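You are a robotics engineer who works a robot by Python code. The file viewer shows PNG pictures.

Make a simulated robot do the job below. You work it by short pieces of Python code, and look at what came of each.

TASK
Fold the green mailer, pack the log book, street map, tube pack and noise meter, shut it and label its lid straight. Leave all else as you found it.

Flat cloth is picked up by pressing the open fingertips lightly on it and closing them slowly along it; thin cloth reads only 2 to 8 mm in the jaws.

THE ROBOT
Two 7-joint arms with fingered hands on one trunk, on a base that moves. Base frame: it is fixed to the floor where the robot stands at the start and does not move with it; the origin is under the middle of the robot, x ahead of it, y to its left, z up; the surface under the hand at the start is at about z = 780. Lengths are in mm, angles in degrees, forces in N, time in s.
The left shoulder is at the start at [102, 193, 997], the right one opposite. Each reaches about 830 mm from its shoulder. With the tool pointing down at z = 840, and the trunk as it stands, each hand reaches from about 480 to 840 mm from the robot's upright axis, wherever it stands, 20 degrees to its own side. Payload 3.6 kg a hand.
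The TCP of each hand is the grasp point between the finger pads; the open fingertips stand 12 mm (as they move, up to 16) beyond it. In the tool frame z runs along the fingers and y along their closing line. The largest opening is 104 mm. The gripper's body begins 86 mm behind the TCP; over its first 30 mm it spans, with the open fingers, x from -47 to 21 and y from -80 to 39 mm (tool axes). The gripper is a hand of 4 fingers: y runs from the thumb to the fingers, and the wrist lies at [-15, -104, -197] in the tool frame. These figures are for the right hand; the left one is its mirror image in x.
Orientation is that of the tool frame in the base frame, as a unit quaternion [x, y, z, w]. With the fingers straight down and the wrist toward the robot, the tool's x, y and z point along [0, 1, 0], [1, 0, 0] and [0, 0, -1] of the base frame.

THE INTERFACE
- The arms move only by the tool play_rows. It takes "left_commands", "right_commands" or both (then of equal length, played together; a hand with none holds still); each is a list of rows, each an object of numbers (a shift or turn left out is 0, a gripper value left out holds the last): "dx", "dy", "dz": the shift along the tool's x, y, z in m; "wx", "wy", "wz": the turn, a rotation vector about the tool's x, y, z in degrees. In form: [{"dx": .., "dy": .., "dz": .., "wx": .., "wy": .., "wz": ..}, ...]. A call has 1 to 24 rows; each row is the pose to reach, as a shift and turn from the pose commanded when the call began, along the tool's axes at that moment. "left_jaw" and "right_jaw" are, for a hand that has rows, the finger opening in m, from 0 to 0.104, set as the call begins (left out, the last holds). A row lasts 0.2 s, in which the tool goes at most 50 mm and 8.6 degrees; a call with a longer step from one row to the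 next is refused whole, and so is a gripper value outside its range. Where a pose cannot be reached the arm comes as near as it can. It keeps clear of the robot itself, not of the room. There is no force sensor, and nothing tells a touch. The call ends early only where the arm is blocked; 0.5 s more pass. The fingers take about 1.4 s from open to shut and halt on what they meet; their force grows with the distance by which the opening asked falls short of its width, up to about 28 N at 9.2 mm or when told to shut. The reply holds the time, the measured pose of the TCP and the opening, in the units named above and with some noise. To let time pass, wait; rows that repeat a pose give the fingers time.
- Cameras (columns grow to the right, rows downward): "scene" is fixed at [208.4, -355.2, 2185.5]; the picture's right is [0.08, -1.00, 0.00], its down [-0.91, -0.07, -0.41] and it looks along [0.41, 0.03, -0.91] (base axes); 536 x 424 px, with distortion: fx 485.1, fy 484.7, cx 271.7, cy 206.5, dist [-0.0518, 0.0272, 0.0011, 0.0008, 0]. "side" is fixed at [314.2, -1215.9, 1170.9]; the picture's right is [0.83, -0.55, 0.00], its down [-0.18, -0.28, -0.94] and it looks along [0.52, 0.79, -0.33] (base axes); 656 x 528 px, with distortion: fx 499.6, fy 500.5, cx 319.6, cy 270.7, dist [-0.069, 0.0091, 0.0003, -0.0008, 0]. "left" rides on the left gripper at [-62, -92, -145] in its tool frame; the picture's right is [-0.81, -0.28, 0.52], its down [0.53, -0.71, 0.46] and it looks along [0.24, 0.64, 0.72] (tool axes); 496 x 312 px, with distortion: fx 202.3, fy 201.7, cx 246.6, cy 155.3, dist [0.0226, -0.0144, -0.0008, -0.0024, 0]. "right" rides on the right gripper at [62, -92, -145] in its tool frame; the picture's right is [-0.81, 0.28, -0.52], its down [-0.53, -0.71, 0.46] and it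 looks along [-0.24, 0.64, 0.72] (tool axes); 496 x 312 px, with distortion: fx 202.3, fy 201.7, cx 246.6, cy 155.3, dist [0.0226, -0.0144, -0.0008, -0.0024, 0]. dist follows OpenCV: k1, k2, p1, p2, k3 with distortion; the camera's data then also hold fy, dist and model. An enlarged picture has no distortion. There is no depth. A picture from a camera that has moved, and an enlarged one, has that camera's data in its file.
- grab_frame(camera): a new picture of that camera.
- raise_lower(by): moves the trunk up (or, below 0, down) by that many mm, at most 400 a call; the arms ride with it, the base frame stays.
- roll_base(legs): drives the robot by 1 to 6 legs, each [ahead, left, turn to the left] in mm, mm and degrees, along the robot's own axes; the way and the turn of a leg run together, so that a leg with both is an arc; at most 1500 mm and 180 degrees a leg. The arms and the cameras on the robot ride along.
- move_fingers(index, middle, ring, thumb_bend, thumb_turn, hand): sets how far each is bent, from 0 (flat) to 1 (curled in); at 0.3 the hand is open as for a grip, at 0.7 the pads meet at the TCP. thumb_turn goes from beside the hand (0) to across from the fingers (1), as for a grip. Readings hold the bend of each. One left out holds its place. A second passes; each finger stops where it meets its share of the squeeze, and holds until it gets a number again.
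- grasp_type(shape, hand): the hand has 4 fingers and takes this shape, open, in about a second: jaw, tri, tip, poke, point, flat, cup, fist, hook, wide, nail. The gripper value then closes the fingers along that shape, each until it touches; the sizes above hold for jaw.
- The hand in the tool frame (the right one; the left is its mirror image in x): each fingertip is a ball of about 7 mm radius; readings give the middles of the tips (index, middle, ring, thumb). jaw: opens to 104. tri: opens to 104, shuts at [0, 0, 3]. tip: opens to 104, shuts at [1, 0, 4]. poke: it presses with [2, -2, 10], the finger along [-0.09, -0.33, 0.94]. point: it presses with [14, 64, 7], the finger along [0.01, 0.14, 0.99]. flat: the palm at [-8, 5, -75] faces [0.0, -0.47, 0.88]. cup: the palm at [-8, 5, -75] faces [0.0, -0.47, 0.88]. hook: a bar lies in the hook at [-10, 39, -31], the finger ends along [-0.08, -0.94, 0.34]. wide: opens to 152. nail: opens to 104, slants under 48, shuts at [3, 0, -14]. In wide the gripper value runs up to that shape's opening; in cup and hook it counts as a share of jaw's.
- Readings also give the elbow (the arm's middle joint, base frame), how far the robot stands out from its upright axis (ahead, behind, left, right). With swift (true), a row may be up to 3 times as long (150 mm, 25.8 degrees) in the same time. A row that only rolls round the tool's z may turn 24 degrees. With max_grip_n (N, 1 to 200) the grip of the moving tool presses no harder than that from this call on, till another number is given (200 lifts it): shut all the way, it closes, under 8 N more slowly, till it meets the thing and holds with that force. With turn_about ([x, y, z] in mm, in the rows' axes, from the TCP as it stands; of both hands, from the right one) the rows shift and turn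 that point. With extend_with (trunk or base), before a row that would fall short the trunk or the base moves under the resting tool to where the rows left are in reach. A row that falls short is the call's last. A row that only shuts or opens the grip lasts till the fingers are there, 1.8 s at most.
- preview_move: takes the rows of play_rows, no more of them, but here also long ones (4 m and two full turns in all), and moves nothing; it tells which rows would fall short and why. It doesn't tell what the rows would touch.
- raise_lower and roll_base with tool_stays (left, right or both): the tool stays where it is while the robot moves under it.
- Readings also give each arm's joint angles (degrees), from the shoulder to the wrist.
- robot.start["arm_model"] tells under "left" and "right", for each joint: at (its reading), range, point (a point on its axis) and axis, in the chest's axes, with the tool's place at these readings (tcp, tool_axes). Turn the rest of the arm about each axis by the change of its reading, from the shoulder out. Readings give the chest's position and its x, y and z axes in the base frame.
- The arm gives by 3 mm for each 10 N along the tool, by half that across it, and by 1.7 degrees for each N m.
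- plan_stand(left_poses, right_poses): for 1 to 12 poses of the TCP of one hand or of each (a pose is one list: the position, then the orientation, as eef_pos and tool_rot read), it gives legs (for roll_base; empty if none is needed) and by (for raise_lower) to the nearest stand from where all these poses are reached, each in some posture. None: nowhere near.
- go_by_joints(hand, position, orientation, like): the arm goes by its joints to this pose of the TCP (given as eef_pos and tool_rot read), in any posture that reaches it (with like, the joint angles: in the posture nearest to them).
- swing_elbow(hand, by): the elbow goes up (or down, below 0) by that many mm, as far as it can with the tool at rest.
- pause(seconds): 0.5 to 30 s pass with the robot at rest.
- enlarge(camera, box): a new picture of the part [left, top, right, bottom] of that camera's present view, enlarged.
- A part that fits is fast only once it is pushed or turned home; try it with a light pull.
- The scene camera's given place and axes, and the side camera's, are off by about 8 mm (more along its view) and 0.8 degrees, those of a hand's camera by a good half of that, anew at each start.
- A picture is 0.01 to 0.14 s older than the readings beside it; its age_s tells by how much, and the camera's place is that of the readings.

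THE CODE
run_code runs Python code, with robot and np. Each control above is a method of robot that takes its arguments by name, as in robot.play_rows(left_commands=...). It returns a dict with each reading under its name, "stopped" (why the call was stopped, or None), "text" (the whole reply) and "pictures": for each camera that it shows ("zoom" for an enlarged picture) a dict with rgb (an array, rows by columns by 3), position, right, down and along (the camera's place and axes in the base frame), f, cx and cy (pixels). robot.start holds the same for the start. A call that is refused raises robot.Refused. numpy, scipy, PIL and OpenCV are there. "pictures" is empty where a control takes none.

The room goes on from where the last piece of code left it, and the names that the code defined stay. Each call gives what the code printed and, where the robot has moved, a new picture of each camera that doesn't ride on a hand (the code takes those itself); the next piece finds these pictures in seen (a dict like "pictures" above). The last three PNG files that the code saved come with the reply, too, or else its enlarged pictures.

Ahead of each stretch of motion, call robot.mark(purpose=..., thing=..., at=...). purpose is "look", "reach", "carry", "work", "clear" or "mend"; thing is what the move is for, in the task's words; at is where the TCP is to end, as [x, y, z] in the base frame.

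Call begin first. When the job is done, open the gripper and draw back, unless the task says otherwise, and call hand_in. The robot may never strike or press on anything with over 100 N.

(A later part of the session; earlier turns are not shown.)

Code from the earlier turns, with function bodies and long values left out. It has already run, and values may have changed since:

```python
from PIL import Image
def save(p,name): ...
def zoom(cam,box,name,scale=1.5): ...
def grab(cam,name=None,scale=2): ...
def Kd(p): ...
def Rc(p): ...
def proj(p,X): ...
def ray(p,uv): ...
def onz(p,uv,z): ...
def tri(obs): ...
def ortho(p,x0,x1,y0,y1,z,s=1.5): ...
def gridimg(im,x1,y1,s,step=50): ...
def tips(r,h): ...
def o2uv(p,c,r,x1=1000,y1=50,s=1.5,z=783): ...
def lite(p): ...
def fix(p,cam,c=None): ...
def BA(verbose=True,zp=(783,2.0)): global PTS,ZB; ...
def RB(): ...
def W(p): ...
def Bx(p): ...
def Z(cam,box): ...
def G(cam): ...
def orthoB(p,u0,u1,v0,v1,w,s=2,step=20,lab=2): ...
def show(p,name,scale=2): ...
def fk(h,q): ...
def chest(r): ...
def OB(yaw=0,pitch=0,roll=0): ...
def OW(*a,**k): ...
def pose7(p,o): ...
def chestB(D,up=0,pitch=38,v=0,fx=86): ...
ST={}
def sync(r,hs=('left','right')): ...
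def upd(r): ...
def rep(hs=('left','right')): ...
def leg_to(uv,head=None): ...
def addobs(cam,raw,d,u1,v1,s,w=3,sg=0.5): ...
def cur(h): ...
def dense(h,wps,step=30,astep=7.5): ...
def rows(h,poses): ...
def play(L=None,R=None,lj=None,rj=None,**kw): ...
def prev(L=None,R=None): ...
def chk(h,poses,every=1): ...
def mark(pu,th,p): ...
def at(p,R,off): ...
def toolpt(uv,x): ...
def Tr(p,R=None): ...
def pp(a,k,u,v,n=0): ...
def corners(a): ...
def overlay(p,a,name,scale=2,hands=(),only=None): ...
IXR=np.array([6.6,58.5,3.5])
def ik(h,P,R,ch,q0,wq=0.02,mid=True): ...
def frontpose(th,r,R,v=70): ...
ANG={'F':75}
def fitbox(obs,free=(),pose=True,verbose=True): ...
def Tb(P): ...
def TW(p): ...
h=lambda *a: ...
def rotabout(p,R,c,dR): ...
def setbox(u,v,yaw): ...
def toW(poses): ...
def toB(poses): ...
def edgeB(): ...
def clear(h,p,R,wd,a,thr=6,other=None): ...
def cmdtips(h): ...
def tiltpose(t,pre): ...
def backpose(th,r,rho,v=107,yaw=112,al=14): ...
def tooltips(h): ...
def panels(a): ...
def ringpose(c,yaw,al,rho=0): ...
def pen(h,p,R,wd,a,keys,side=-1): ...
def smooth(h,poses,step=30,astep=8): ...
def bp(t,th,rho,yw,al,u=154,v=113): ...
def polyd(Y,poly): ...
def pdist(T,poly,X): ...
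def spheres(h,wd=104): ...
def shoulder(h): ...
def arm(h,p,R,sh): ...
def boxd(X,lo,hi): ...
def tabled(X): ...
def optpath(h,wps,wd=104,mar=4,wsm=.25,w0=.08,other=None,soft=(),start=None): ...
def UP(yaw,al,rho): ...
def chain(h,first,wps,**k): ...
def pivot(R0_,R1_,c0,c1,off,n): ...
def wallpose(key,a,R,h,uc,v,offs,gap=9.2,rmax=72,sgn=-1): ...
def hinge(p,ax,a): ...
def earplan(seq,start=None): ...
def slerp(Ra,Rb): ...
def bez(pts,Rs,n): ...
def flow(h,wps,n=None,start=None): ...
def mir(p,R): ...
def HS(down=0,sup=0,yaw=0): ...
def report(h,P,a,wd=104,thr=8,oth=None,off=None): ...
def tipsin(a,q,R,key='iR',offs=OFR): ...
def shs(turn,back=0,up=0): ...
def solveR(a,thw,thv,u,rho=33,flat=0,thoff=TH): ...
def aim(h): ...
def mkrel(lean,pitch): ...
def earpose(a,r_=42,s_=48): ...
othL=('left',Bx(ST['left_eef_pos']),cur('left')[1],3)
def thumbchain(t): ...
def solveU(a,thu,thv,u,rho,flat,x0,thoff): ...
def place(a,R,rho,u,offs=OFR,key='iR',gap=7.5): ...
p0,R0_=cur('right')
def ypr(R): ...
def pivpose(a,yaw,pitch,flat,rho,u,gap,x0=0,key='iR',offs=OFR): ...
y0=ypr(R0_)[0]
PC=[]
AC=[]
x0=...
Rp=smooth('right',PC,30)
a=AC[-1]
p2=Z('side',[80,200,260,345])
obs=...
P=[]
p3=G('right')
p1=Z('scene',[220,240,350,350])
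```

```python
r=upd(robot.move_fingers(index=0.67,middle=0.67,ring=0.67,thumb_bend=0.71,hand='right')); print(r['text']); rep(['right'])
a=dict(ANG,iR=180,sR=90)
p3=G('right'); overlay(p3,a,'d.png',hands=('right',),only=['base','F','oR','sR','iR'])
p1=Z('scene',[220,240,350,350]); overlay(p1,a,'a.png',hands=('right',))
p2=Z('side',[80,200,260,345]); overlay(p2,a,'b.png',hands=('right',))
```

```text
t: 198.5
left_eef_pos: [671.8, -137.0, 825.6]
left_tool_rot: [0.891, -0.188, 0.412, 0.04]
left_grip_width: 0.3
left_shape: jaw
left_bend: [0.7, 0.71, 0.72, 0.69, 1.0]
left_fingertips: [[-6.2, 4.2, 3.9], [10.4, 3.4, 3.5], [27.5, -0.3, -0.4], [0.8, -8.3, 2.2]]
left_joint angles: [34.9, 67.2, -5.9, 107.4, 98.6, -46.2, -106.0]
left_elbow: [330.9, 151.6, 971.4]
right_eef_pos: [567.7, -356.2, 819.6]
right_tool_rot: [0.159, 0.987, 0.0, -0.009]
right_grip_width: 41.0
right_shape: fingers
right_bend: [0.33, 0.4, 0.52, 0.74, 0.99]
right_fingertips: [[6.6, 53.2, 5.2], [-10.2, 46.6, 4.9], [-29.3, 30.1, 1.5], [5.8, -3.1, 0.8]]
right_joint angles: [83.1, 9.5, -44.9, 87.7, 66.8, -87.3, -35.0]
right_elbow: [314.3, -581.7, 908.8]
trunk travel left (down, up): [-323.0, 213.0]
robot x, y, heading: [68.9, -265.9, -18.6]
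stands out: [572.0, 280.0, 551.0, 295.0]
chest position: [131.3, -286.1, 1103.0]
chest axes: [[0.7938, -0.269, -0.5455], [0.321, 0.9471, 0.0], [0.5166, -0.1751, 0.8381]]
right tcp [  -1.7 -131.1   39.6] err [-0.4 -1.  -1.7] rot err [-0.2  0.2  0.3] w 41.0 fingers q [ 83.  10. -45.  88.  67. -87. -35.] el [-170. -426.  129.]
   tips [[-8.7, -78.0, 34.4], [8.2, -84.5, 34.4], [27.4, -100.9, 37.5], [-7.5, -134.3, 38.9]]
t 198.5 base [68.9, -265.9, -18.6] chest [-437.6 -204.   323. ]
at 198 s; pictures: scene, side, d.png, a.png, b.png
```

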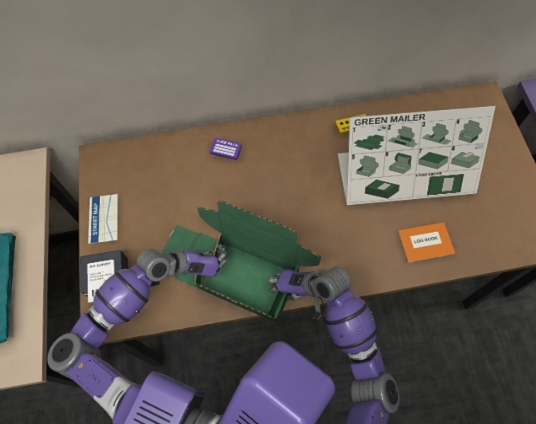

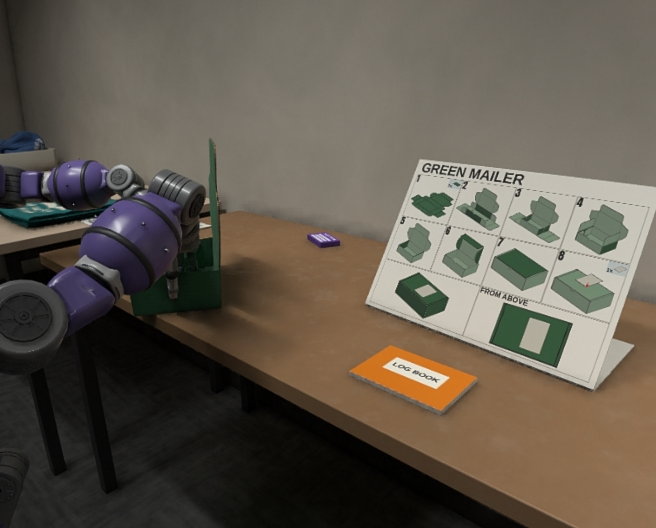

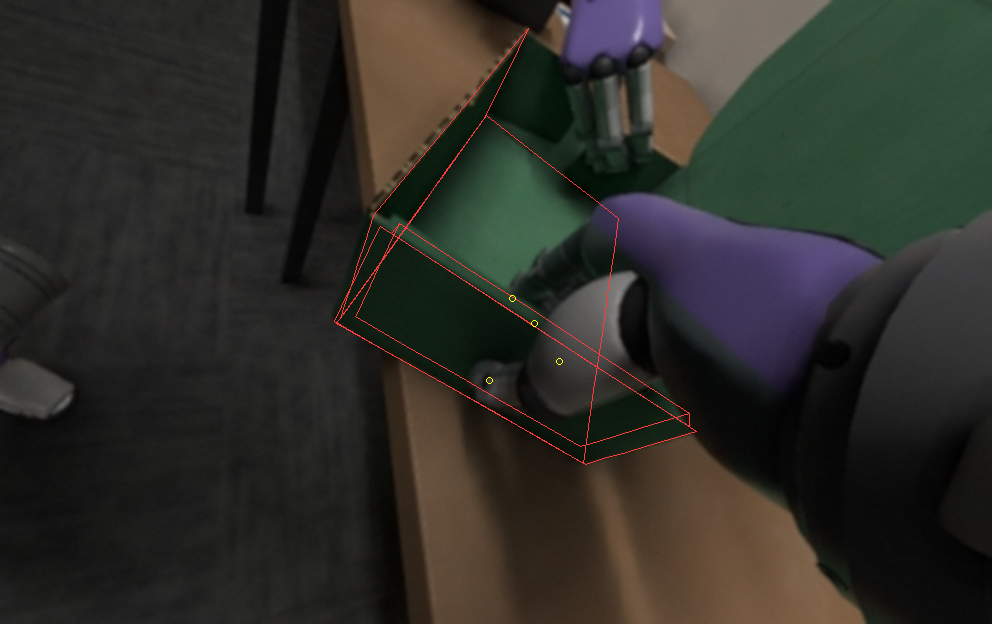

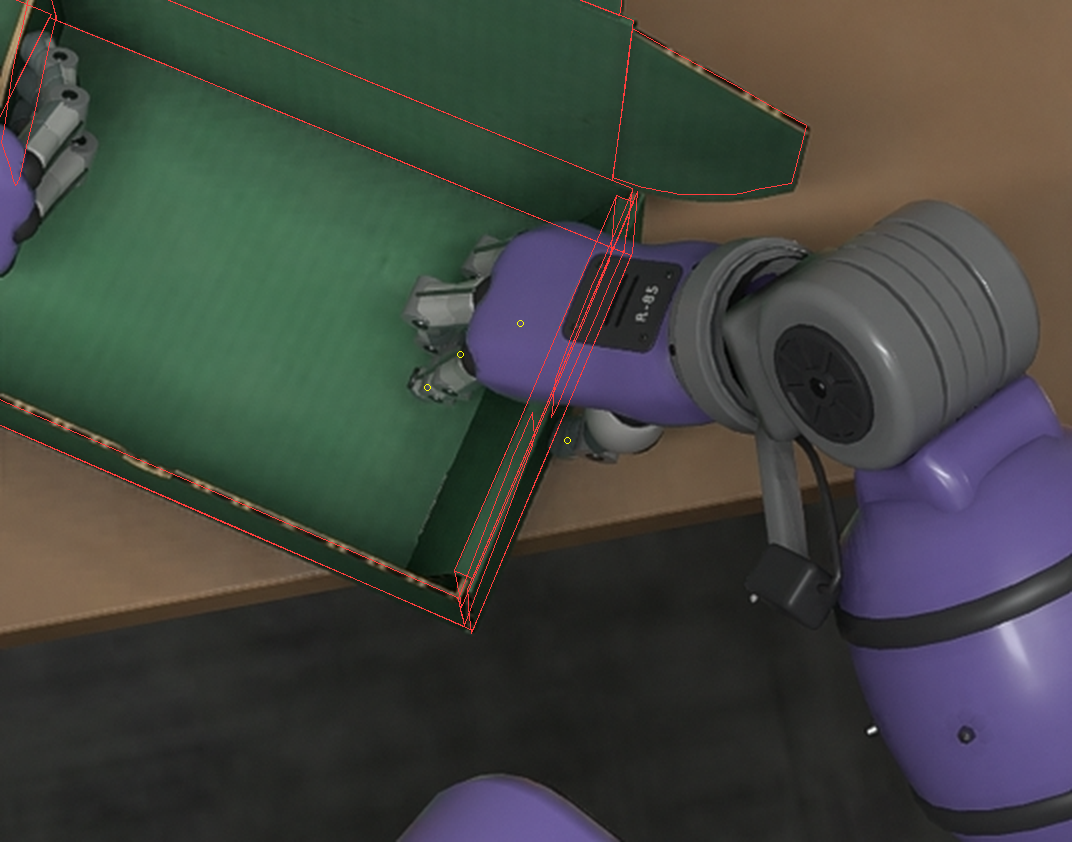

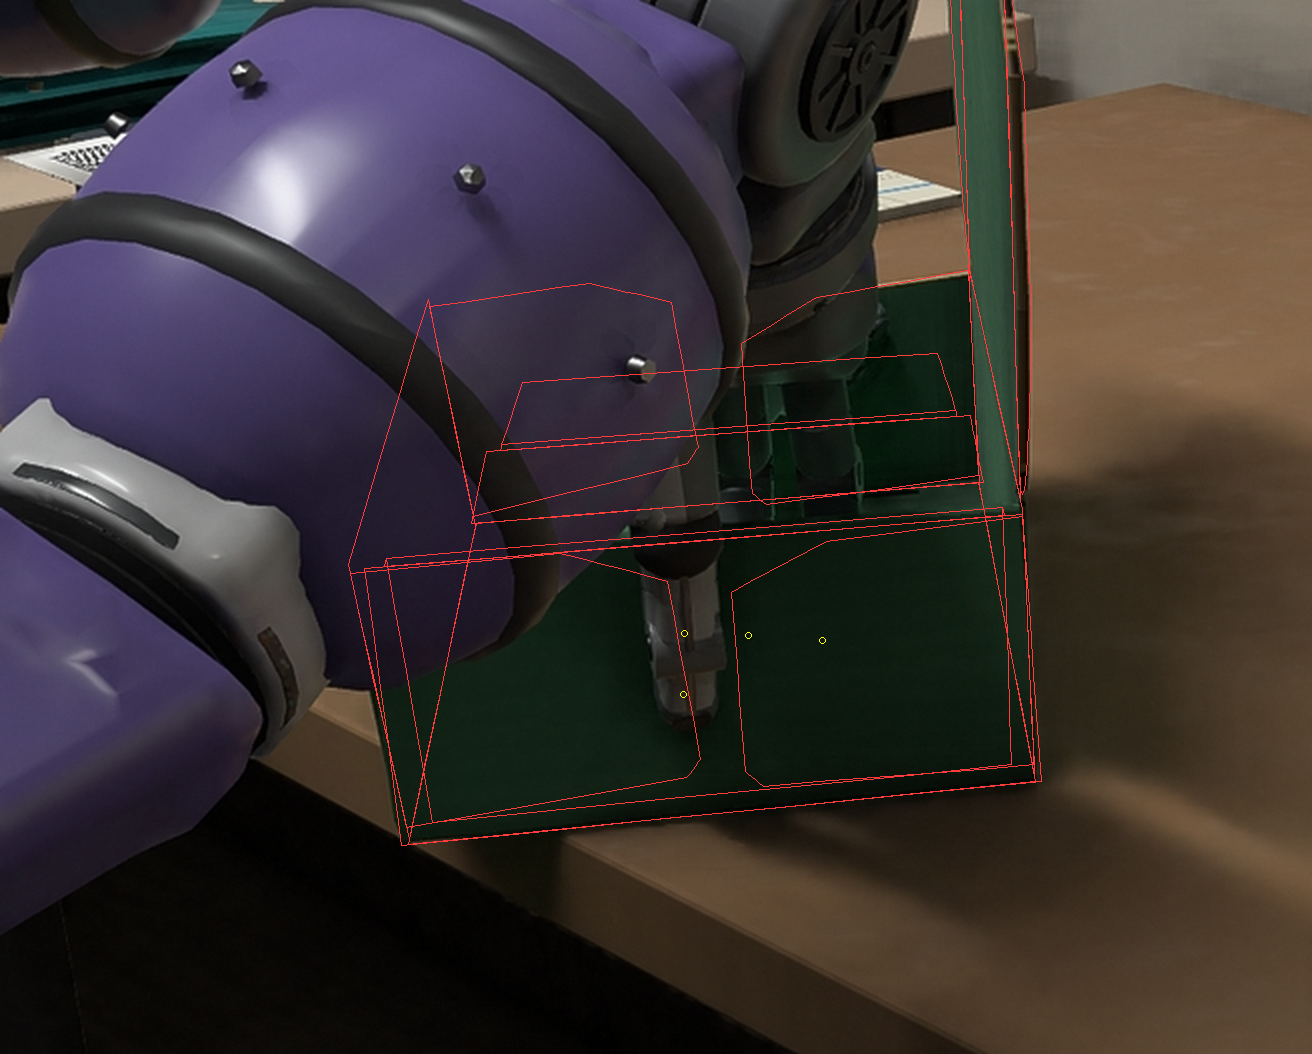

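```python
KEYS0=set(r.keys())
def extra(r):
    std=('t:','left_','right_','trunk travel','robot x','stands out','chest ','left joints','right joints')
    o=[l for l in r['text'].split('\n') if l and not l.startswith(std)]
    if o: print('>>',o)
r=upd(robot.pause(seconds=2)); extra(r); rep(['right']); print(ST['right_fingertips'],ST['right_bend'])
p1=Z('scene',[220,240,350,350]); overlay(p1,a,'a.png',hands=('right',))
p4=G('left'); overlay(p4,a,'d.png',hands=('right',),only=['base','F','iR'])
```

```text
right tcp [  -0.2 -130.3   39. ] err [ 1.2 -0.1 -2.3] rot err [-0.  -0.   0.3] w 48.5 fingers q [ 83.  10. -45.  88.  67. -87. -35.] el [-170. -426.  129.]
   tips [[-6.8, -75.6, 35.6], [9.7, -83.7, 33.9], [29.8, -105.5, 35.5], [2.6, -139.6, 36.6]]
t 200.5 base [68.9, -265.9, -18.6] chest [-437.7 -204.1  323. ]
[[6.3, 54.7, 3.5], [-10.2, 46.6, 4.9], [-30.2, 24.6, 3.1], [-2.8, -9.3, 2.4]] [0.33, 0.4, 0.56, 0.68, 1.0]
at 200 s; pictures: scene, side, a.png, d.png
```

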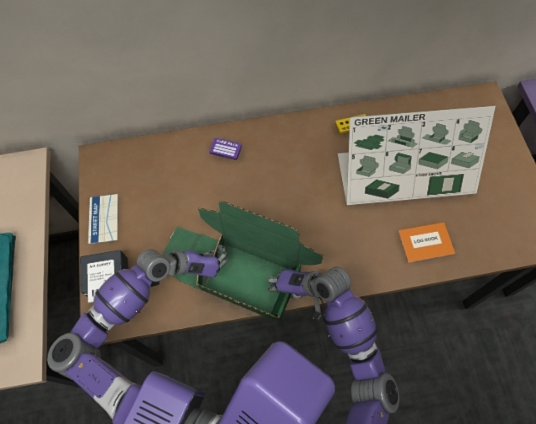

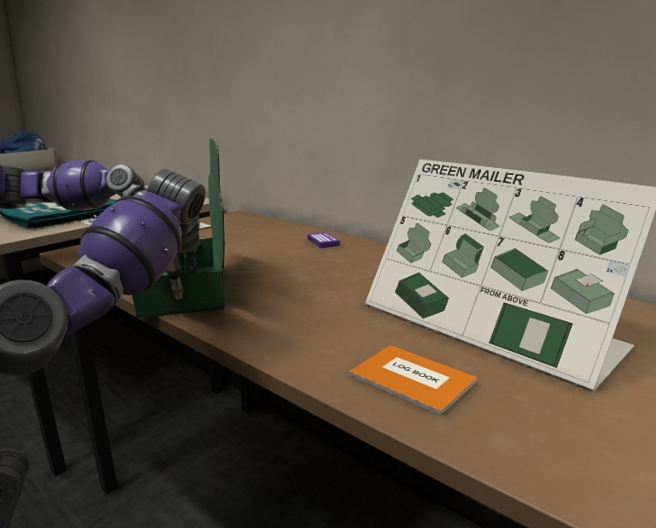

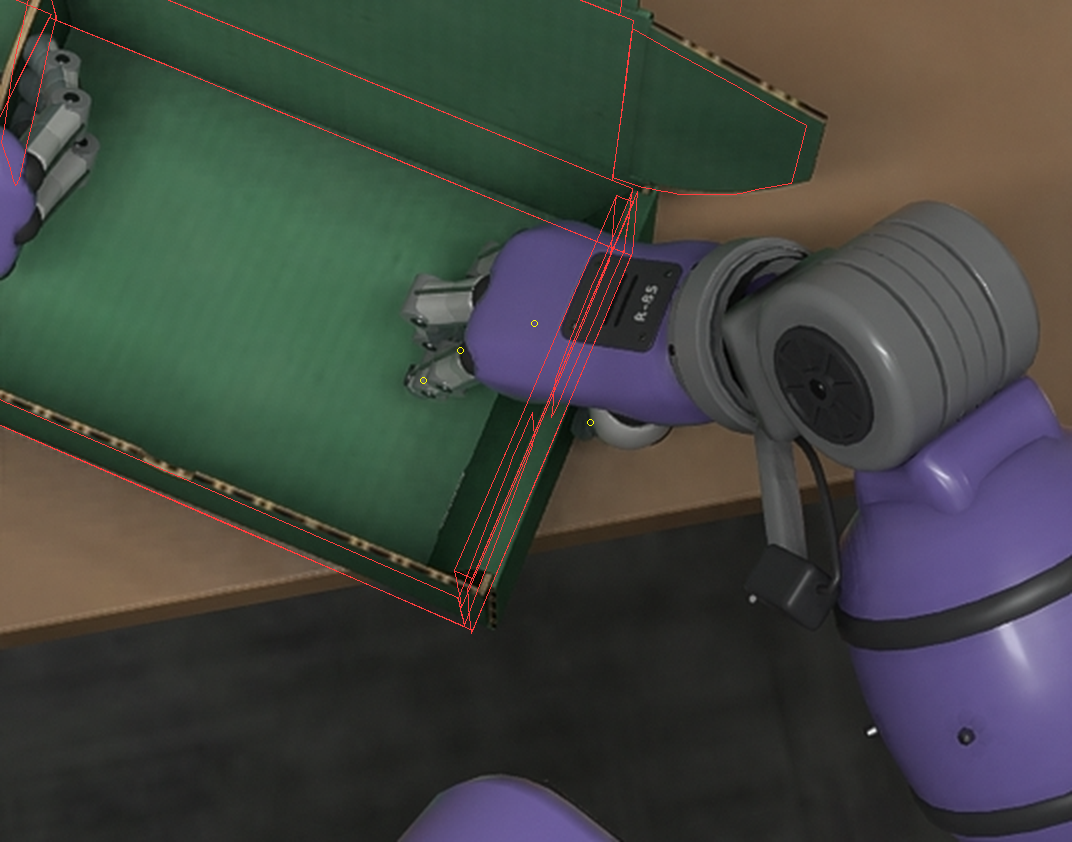

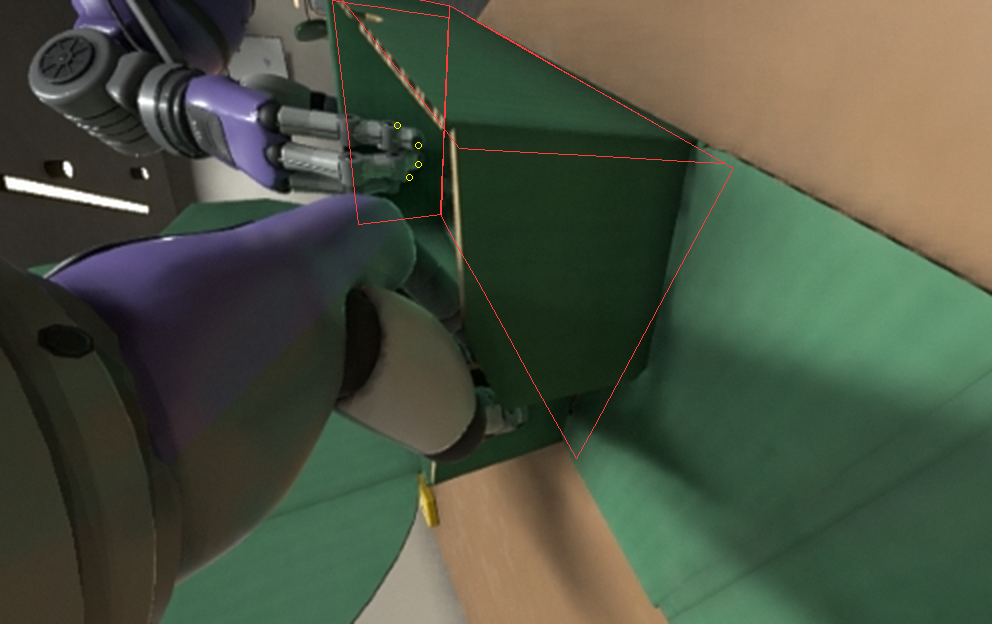

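```python
r=upd(robot.move_fingers(index=0.72,middle=0.72,ring=0.72,hand='right')); extra(r); rep(['right']); print(ST['right_fingertips'],ST['right_bend'])
r=upd(robot.pause(seconds=1)); extra(r); rep(['right']); print(ST['right_fingertips'],ST['right_bend'])
p1=Z('scene',[220,240,350,350]); show(p1,'a.png')
p4=Z('left',[140,0,300,130]); show(p4,'d.png')
p2=Z('side',[80,200,260,345]); show(p2,'b.png')
```

```text
right tcp [  -2.3 -129.    40.6] err [-1.   1.1 -0.7] rot err [ 0.1 -0.   0.4] w 18.8 fingers q [ 83.   9. -45.  88.  67. -87. -35.] el [-171. -426.  130.]
   tips [[-9.5, -108.3, 34.3], [9.6, -107.6, 34.0], [26.7, -108.1, 37.7], [0.3, -141.0, 36.2]]
t 201.7 base [68.9, -265.8, -18.6] chest [-437.9 -203.9  323. ]
[[6.9, 20.8, 6.4], [-12.2, 21.3, 6.5], [-29.2, 20.7, 2.5], [-2.6, -12.0, 4.3]] [0.57, 0.58, 0.59, 0.69, 1.0]
right tcp [  -1.  -130.3   42. ] err [ 0.3 -0.1  0.7] rot err [-0.1 -0.1  0.3] w 16.7 fingers q [ 83.   9. -45.  88.  67. -87. -35.] el [-171. -426.  130.]
   tips [[-8.8, -113.4, 36.3], [10.7, -114.1, 35.5], [27.0, -113.8, 39.6], [2.1, -144.5, 38.7]]
t 202.7 base [68.9, -265.9, -18.6] chest [-437.8 -204.1  323. ]
[[7.6, 16.9, 5.8], [-11.9, 16.1, 6.3], [-28.2, 16.3, 2.0], [-3.1, -14.2, 3.3]] [0.61, 0.61, 0.62, 0.69, 1.0]
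at 203 s; pictures: scene, side, a.png, d.png, b.png
```

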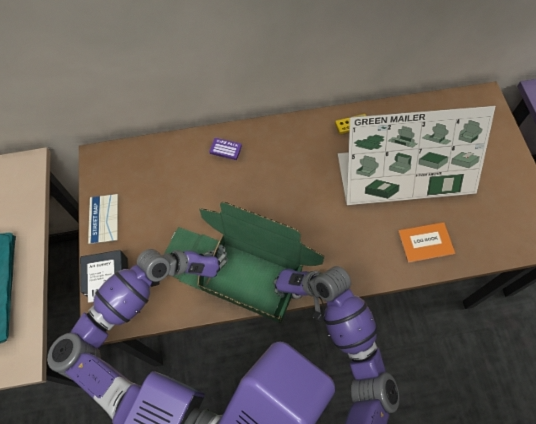

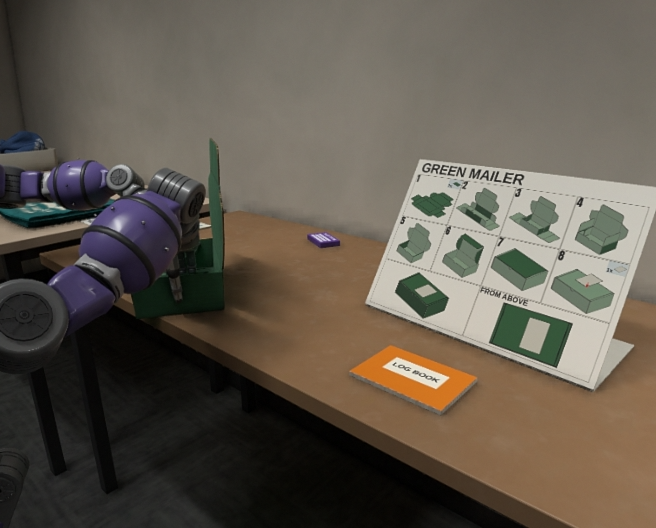

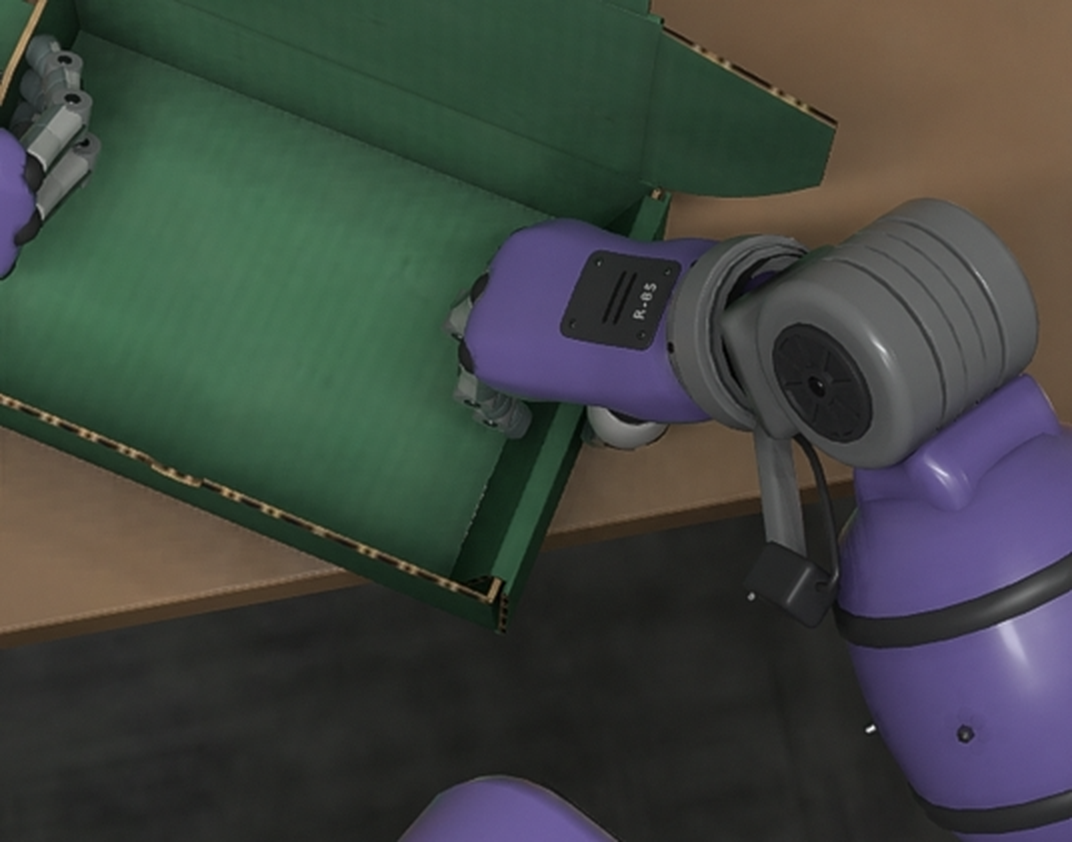

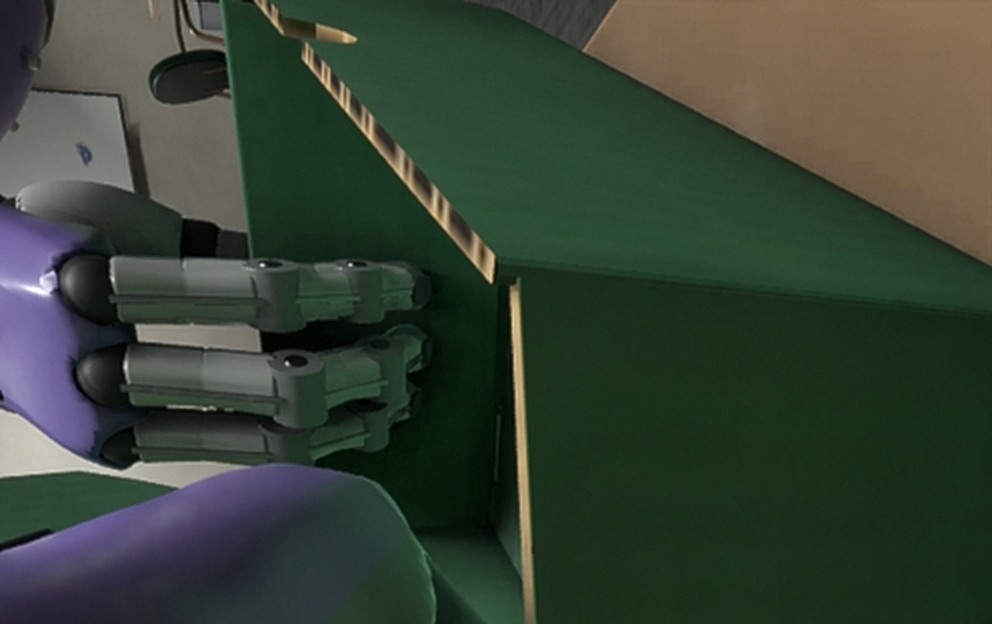

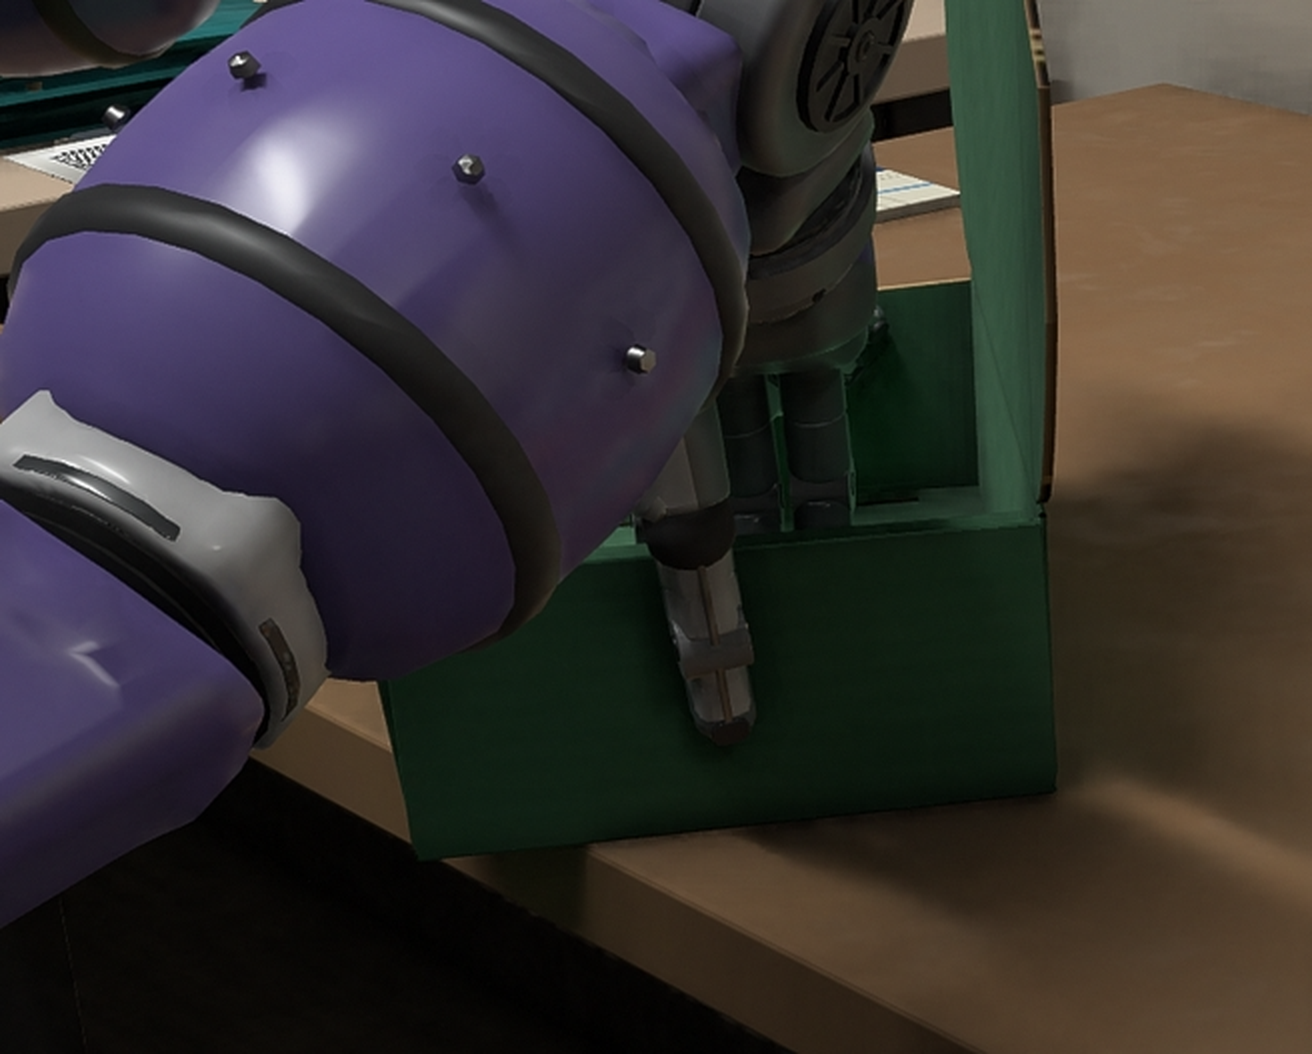

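```python
r=upd(robot.play_rows(right_commands=[{'dx':0.0}],right_jaw=0.0,max_grip_n=200)); extra(r); rep(['right']); print(ST['right_fingertips'],ST['right_bend'])
p1=Z('scene',[255,270,315,325]); show(p1,'a.png')
p4=Z('left',[190,40,260,120]); show(p4,'d.png')
p3=Z('right',[150,60,310,200]); show(p3,'b.png')
```

```text
right tcp [  -1.  -130.6   39.7] err [ 0.3 -0.4 -1.6] rot err [-0.  -0.   0.2] w 4.1 jaw q [ 83.   9. -45.  88.  67. -87. -35.] el [-171. -427.  126.]
   tips [[-11.0, -120.1, 35.6], [10.1, -120.7, 36.8], [26.1, -119.9, 39.0], [-1.7, -138.4, 36.9]]
t 203.7 base [68.9, -265.9, -18.6] chest [-437.7 -204.1  323. ]
[[9.9, 10.5, 4.2], [-11.2, 9.9, 2.7], [-27.2, 10.6, 0.3], [0.6, -7.8, 2.8]] [0.68, 0.68, 0.68, 0.7, 1.0]
at 204 s; pictures: scene, side, a.png, d.png, b.png
```

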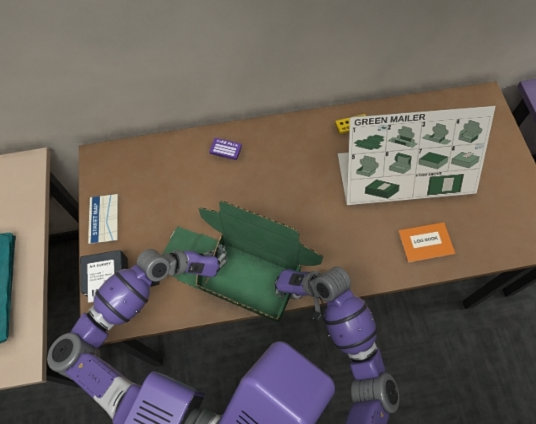

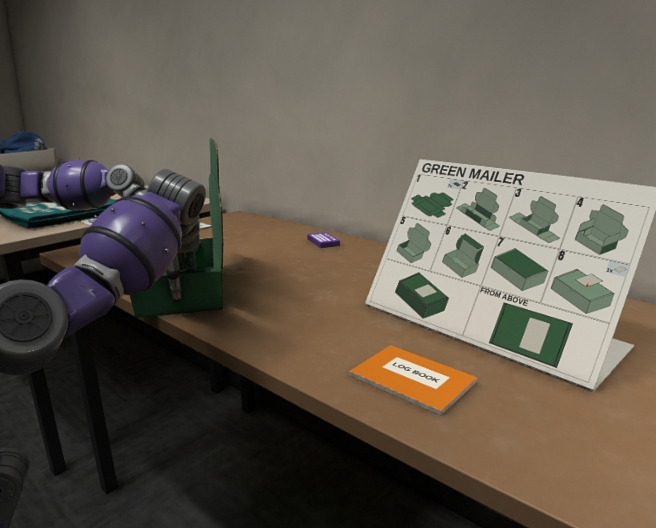

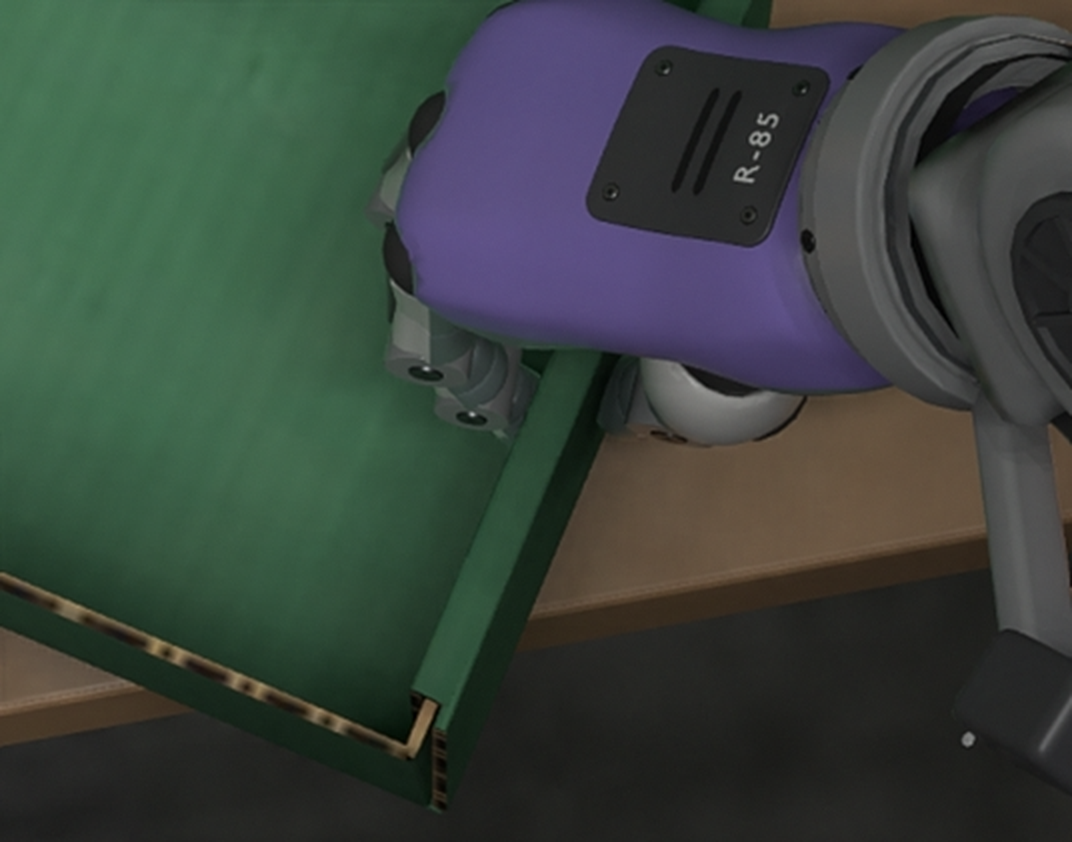

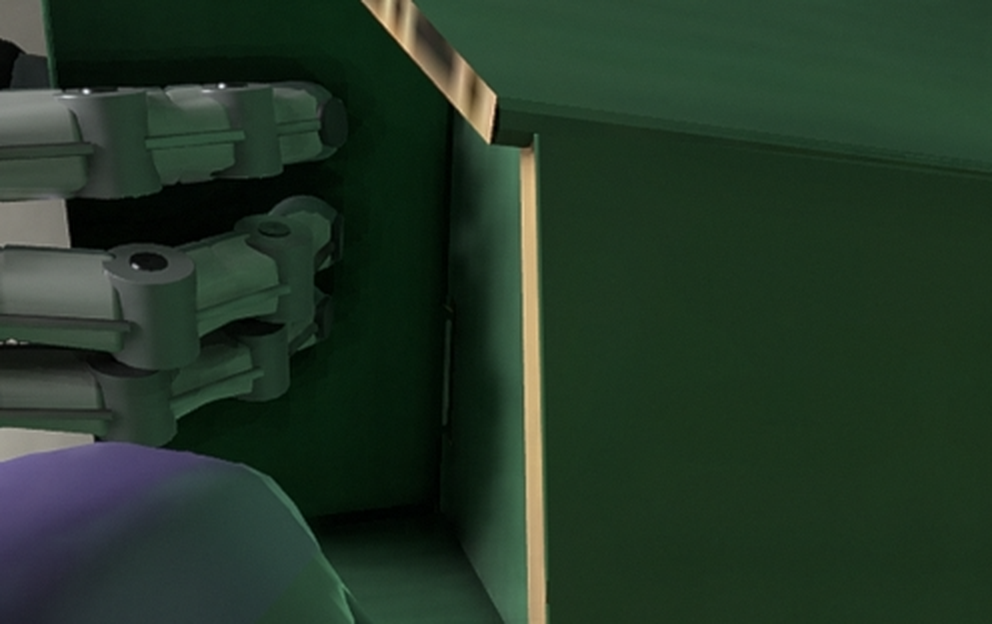

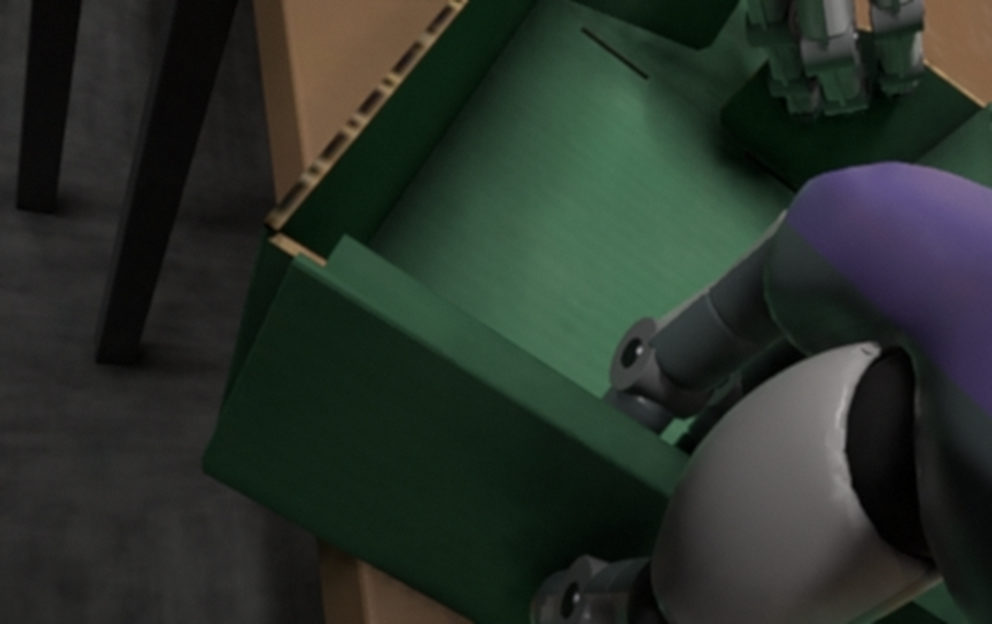

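```python
print(r['text']); print([k for k in r.keys()])
p4=Z('left',[208,70,238,115]); im=p4['rgb'].astype(float); Image.fromarray(np.clip((im/255)**0.55*330,0,255).astype(np.uint8)).save('d.png')
p2=Z('side',[195,255,235,318]); im=p2['rgb'].astype(float); Image.fromarray(np.clip((im/255)**0.6*300,0,255).astype(np.uint8)).save('b.png')
p3=Z('right',[185,85,225,125]); im=p3['rgb'].astype(float); Image.fromarray(np.clip((im/255)**0.6*300,0,255).astype(np.uint8)).save('a.png')
```

```text
t: 203.7
left_eef_pos: [673.4, -137.1, 825.4]
left_tool_rot: [0.89, -0.19, 0.412, 0.041]
left_grip_width: 0.3
left_shape: jaw
left_bend: [0.7, 0.71, 0.72, 0.69, 1.0]
left_fingertips: [[-6.2, 4.2, 3.9], [11.3, 2.7, 3.6], [27.5, 1.5, 0.0], [-0.4, -7.0, 1.9]]
left_joint angles: [34.9, 67.2, -5.9, 107.5, 98.6, -46.3, -106.0]
left_elbow: [331.9, 149.6, 969.4]
right_eef_pos: [568.5, -355.9, 819.7]
right_tool_rot: [0.16, 0.987, 0.001, -0.007]
right_grip_width: 4.1
right_shape: jaw
right_bend: [0.68, 0.68, 0.68, 0.7, 1.0]
right_fingertips: [[9.9, 10.5, 4.2], [-11.2, 9.9, 2.7], [-27.2, 10.6, 0.3], [0.6, -7.8, 2.8]]
right_joint angles: [83.1, 9.4, -44.9, 87.8, 66.7, -87.1, -34.7]
right_elbow: [312.8, -582.6, 906.4]
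right joints allow a turn about the tool's z of: [100.0, -90.0]
trunk travel left (down, up): [-323.0, 213.0]
robot x, y, heading: [68.9, -265.9, -18.6]
stands out: [572.0, 280.0, 551.0, 295.0]
chest position: [131.2, -286.2, 1103.0]
chest axes: [[0.7938, -0.269, -0.5455], [0.321, 0.9471, 0.0001], [0.5166, -0.1751, 0.8381]]
['stopped', 'text', 't', 'left_eef_pos', 'left_tool_rot', 'left_grip_width', 'left_shape', 'left_bend', 'left_fingertips', 'left_joint angles', 'left_elbow', 'right_eef_pos', 'right_tool_rot', 'right_grip_width', 'right_shape', 'right_bend', 'right_fingertips', 'right_joint angles', 'right_elbow', "right joints allow a turn about the tool's z of", 'trunk travel left (down, up)', 'robot x, y, heading', 'stands out', 'chest position', 'chest axes', 'pictures']
at 204 s; pictures: d.png, b.png, a.png
```

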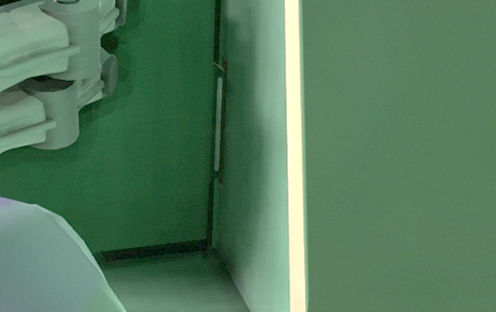

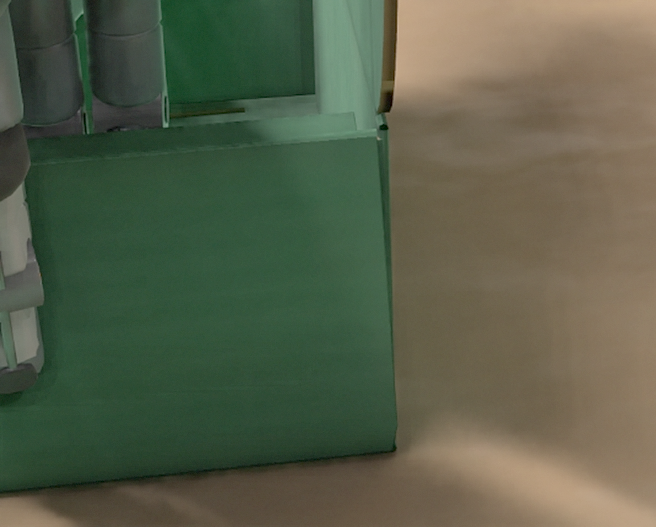

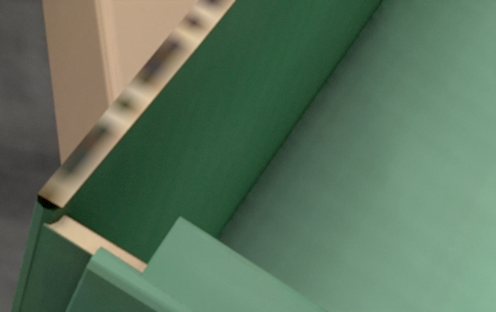

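```python
def bright(p,name,g=.55,k=330,sc=2):
    im=Image.fromarray(np.clip((p['rgb']/255.)**g*k,0,255).astype(np.uint8)); im.resize((im.width*sc,im.height*sc),Image.LANCZOS).save(name)
q,Rq=cur('right')
mark('work','green mailer right tabs',q+[0,0,-9])
r=play(R=[(q+[0,0,-3],Rq),(q+[0,0,-6],Rq),(q+[0,0,-9],Rq)]); extra(r); rep(['right']); print(ST['right_fingertips'],ST['right_bend'])
bright(Z('left',[208,70,238,115]),'d.png'); bright(Z('side',[195,255,235,318]),'b.png',.6,300,1); bright(Z('right',[175,75,235,135]),'a.png',.6,300)
```

```text
right tcp [  -2.4 -131.3   38.3] err [-1.  -1.1  6. ] rot err [ 0.1 -0.2  0.2] w 4.1 jaw q [ 83.  10. -45.  88.  67. -87. -35.] el [-173. -426.  128.]
   tips [[-12.4, -120.8, 34.2], [8.7, -121.2, 35.4], [25.1, -121.2, 38.1], [-3.0, -139.1, 35.5]]
t 204.5 base [68.9, -265.9, -18.6] chest [-438.  -204.6  323.4]
[[9.9, 10.5, 4.2], [-11.2, 10.0, 2.8], [-27.5, 10.0, -0.1], [0.6, -7.8, 2.8]] [0.68, 0.68, 0.68, 0.7, 1.0]
at 204 s; pictures: scene, side, d.png, b.png, a.png
```

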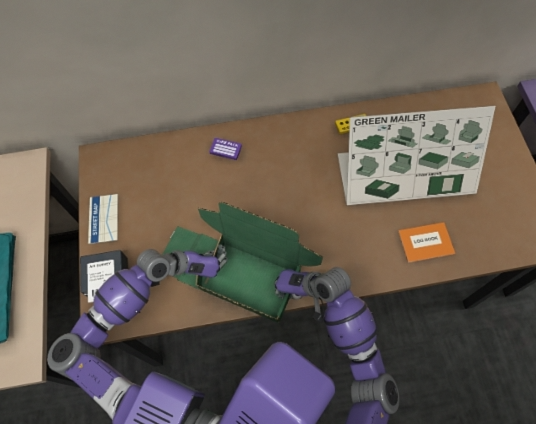

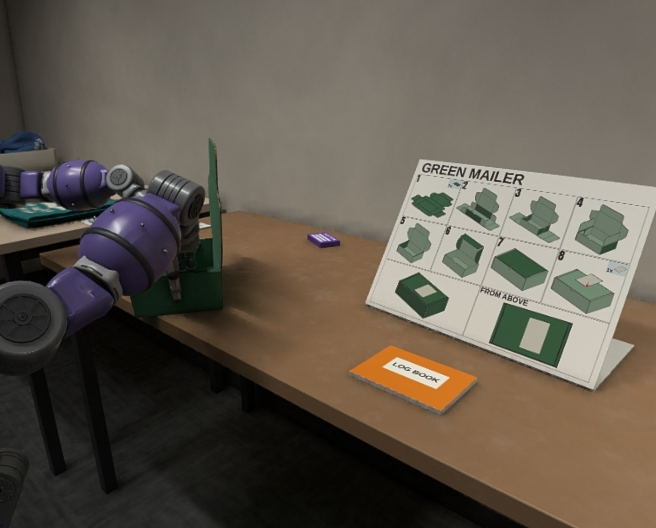

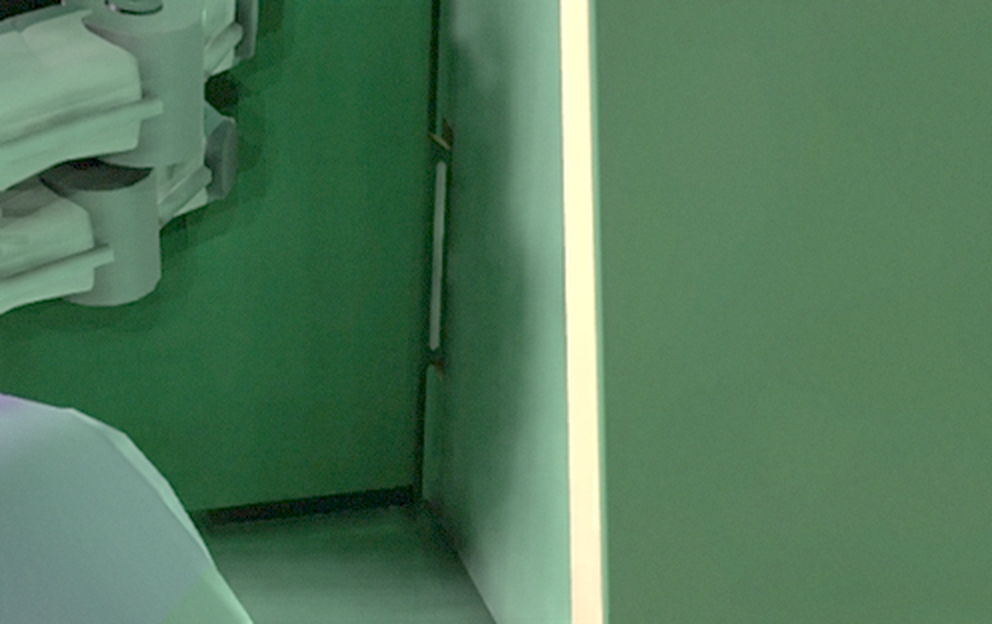

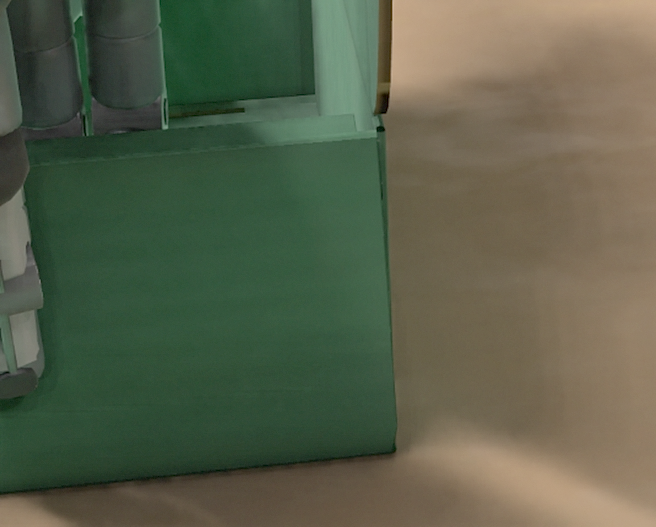

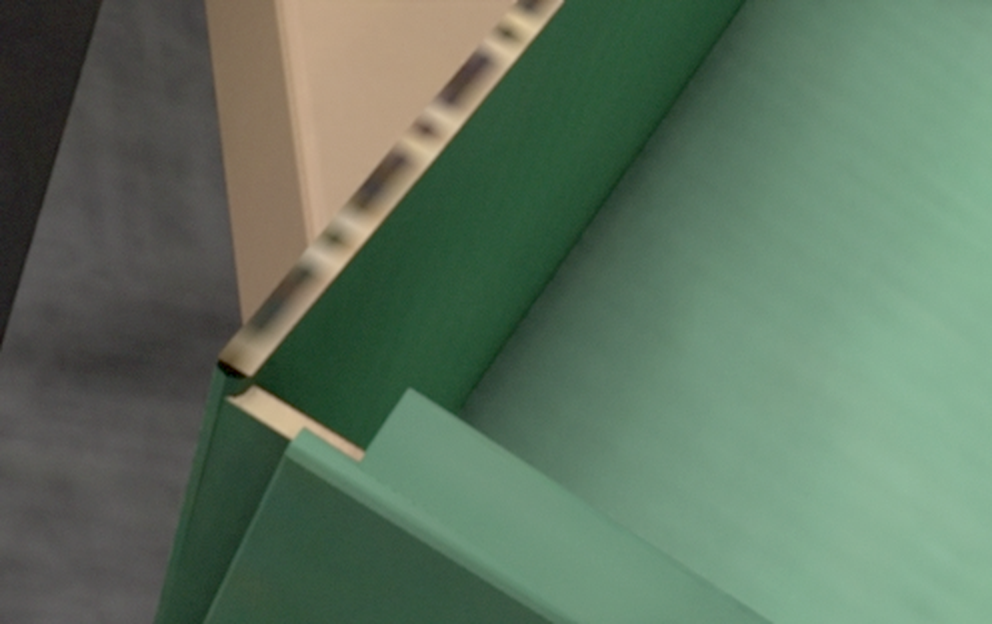

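```python
q,Rq=cur('right')
r=play(R=[(q+[0,0,-3],Rq),(q+[0,0,-6],Rq),(q+[0,0,-8],Rq)],rj=0,max_grip_n=12); extra(r); rep(['right']); print(ST['right_fingertips'],ST['right_bend'])
bright(Z('left',[208,70,238,115]),'d.png'); bright(Z('side',[195,255,235,318]),'b.png',.6,300,1); bright(Z('right',[175,75,235,135]),'a.png',.6,300)
```

```text
right tcp [  -2.2 -129.3   35.4] err [-0.9  0.9 11.1] rot err [ 0.5 -0.3  0.3] w 8.2 jaw q [ 82.  10. -45.  88.  66. -86. -36.] el [-172. -427.  128.]
   tips [[-8.7, -119.0, 32.2], [8.3, -119.5, 33.0], [25.3, -120.1, 35.7], [-1.3, -138.3, 33.7]]
t 205.5 base [68.9, -265.9, -18.6] chest [-438.5 -204.5  323.3]
[[6.4, 10.3, 3.3], [-10.6, 9.7, 2.4], [-27.6, 9.1, -0.5], [-0.9, -9.0, 1.6]] [0.69, 0.69, 0.68, 0.68, 1.0]
at 205 s; pictures: scene, side, d.png, b.png, a.png
```

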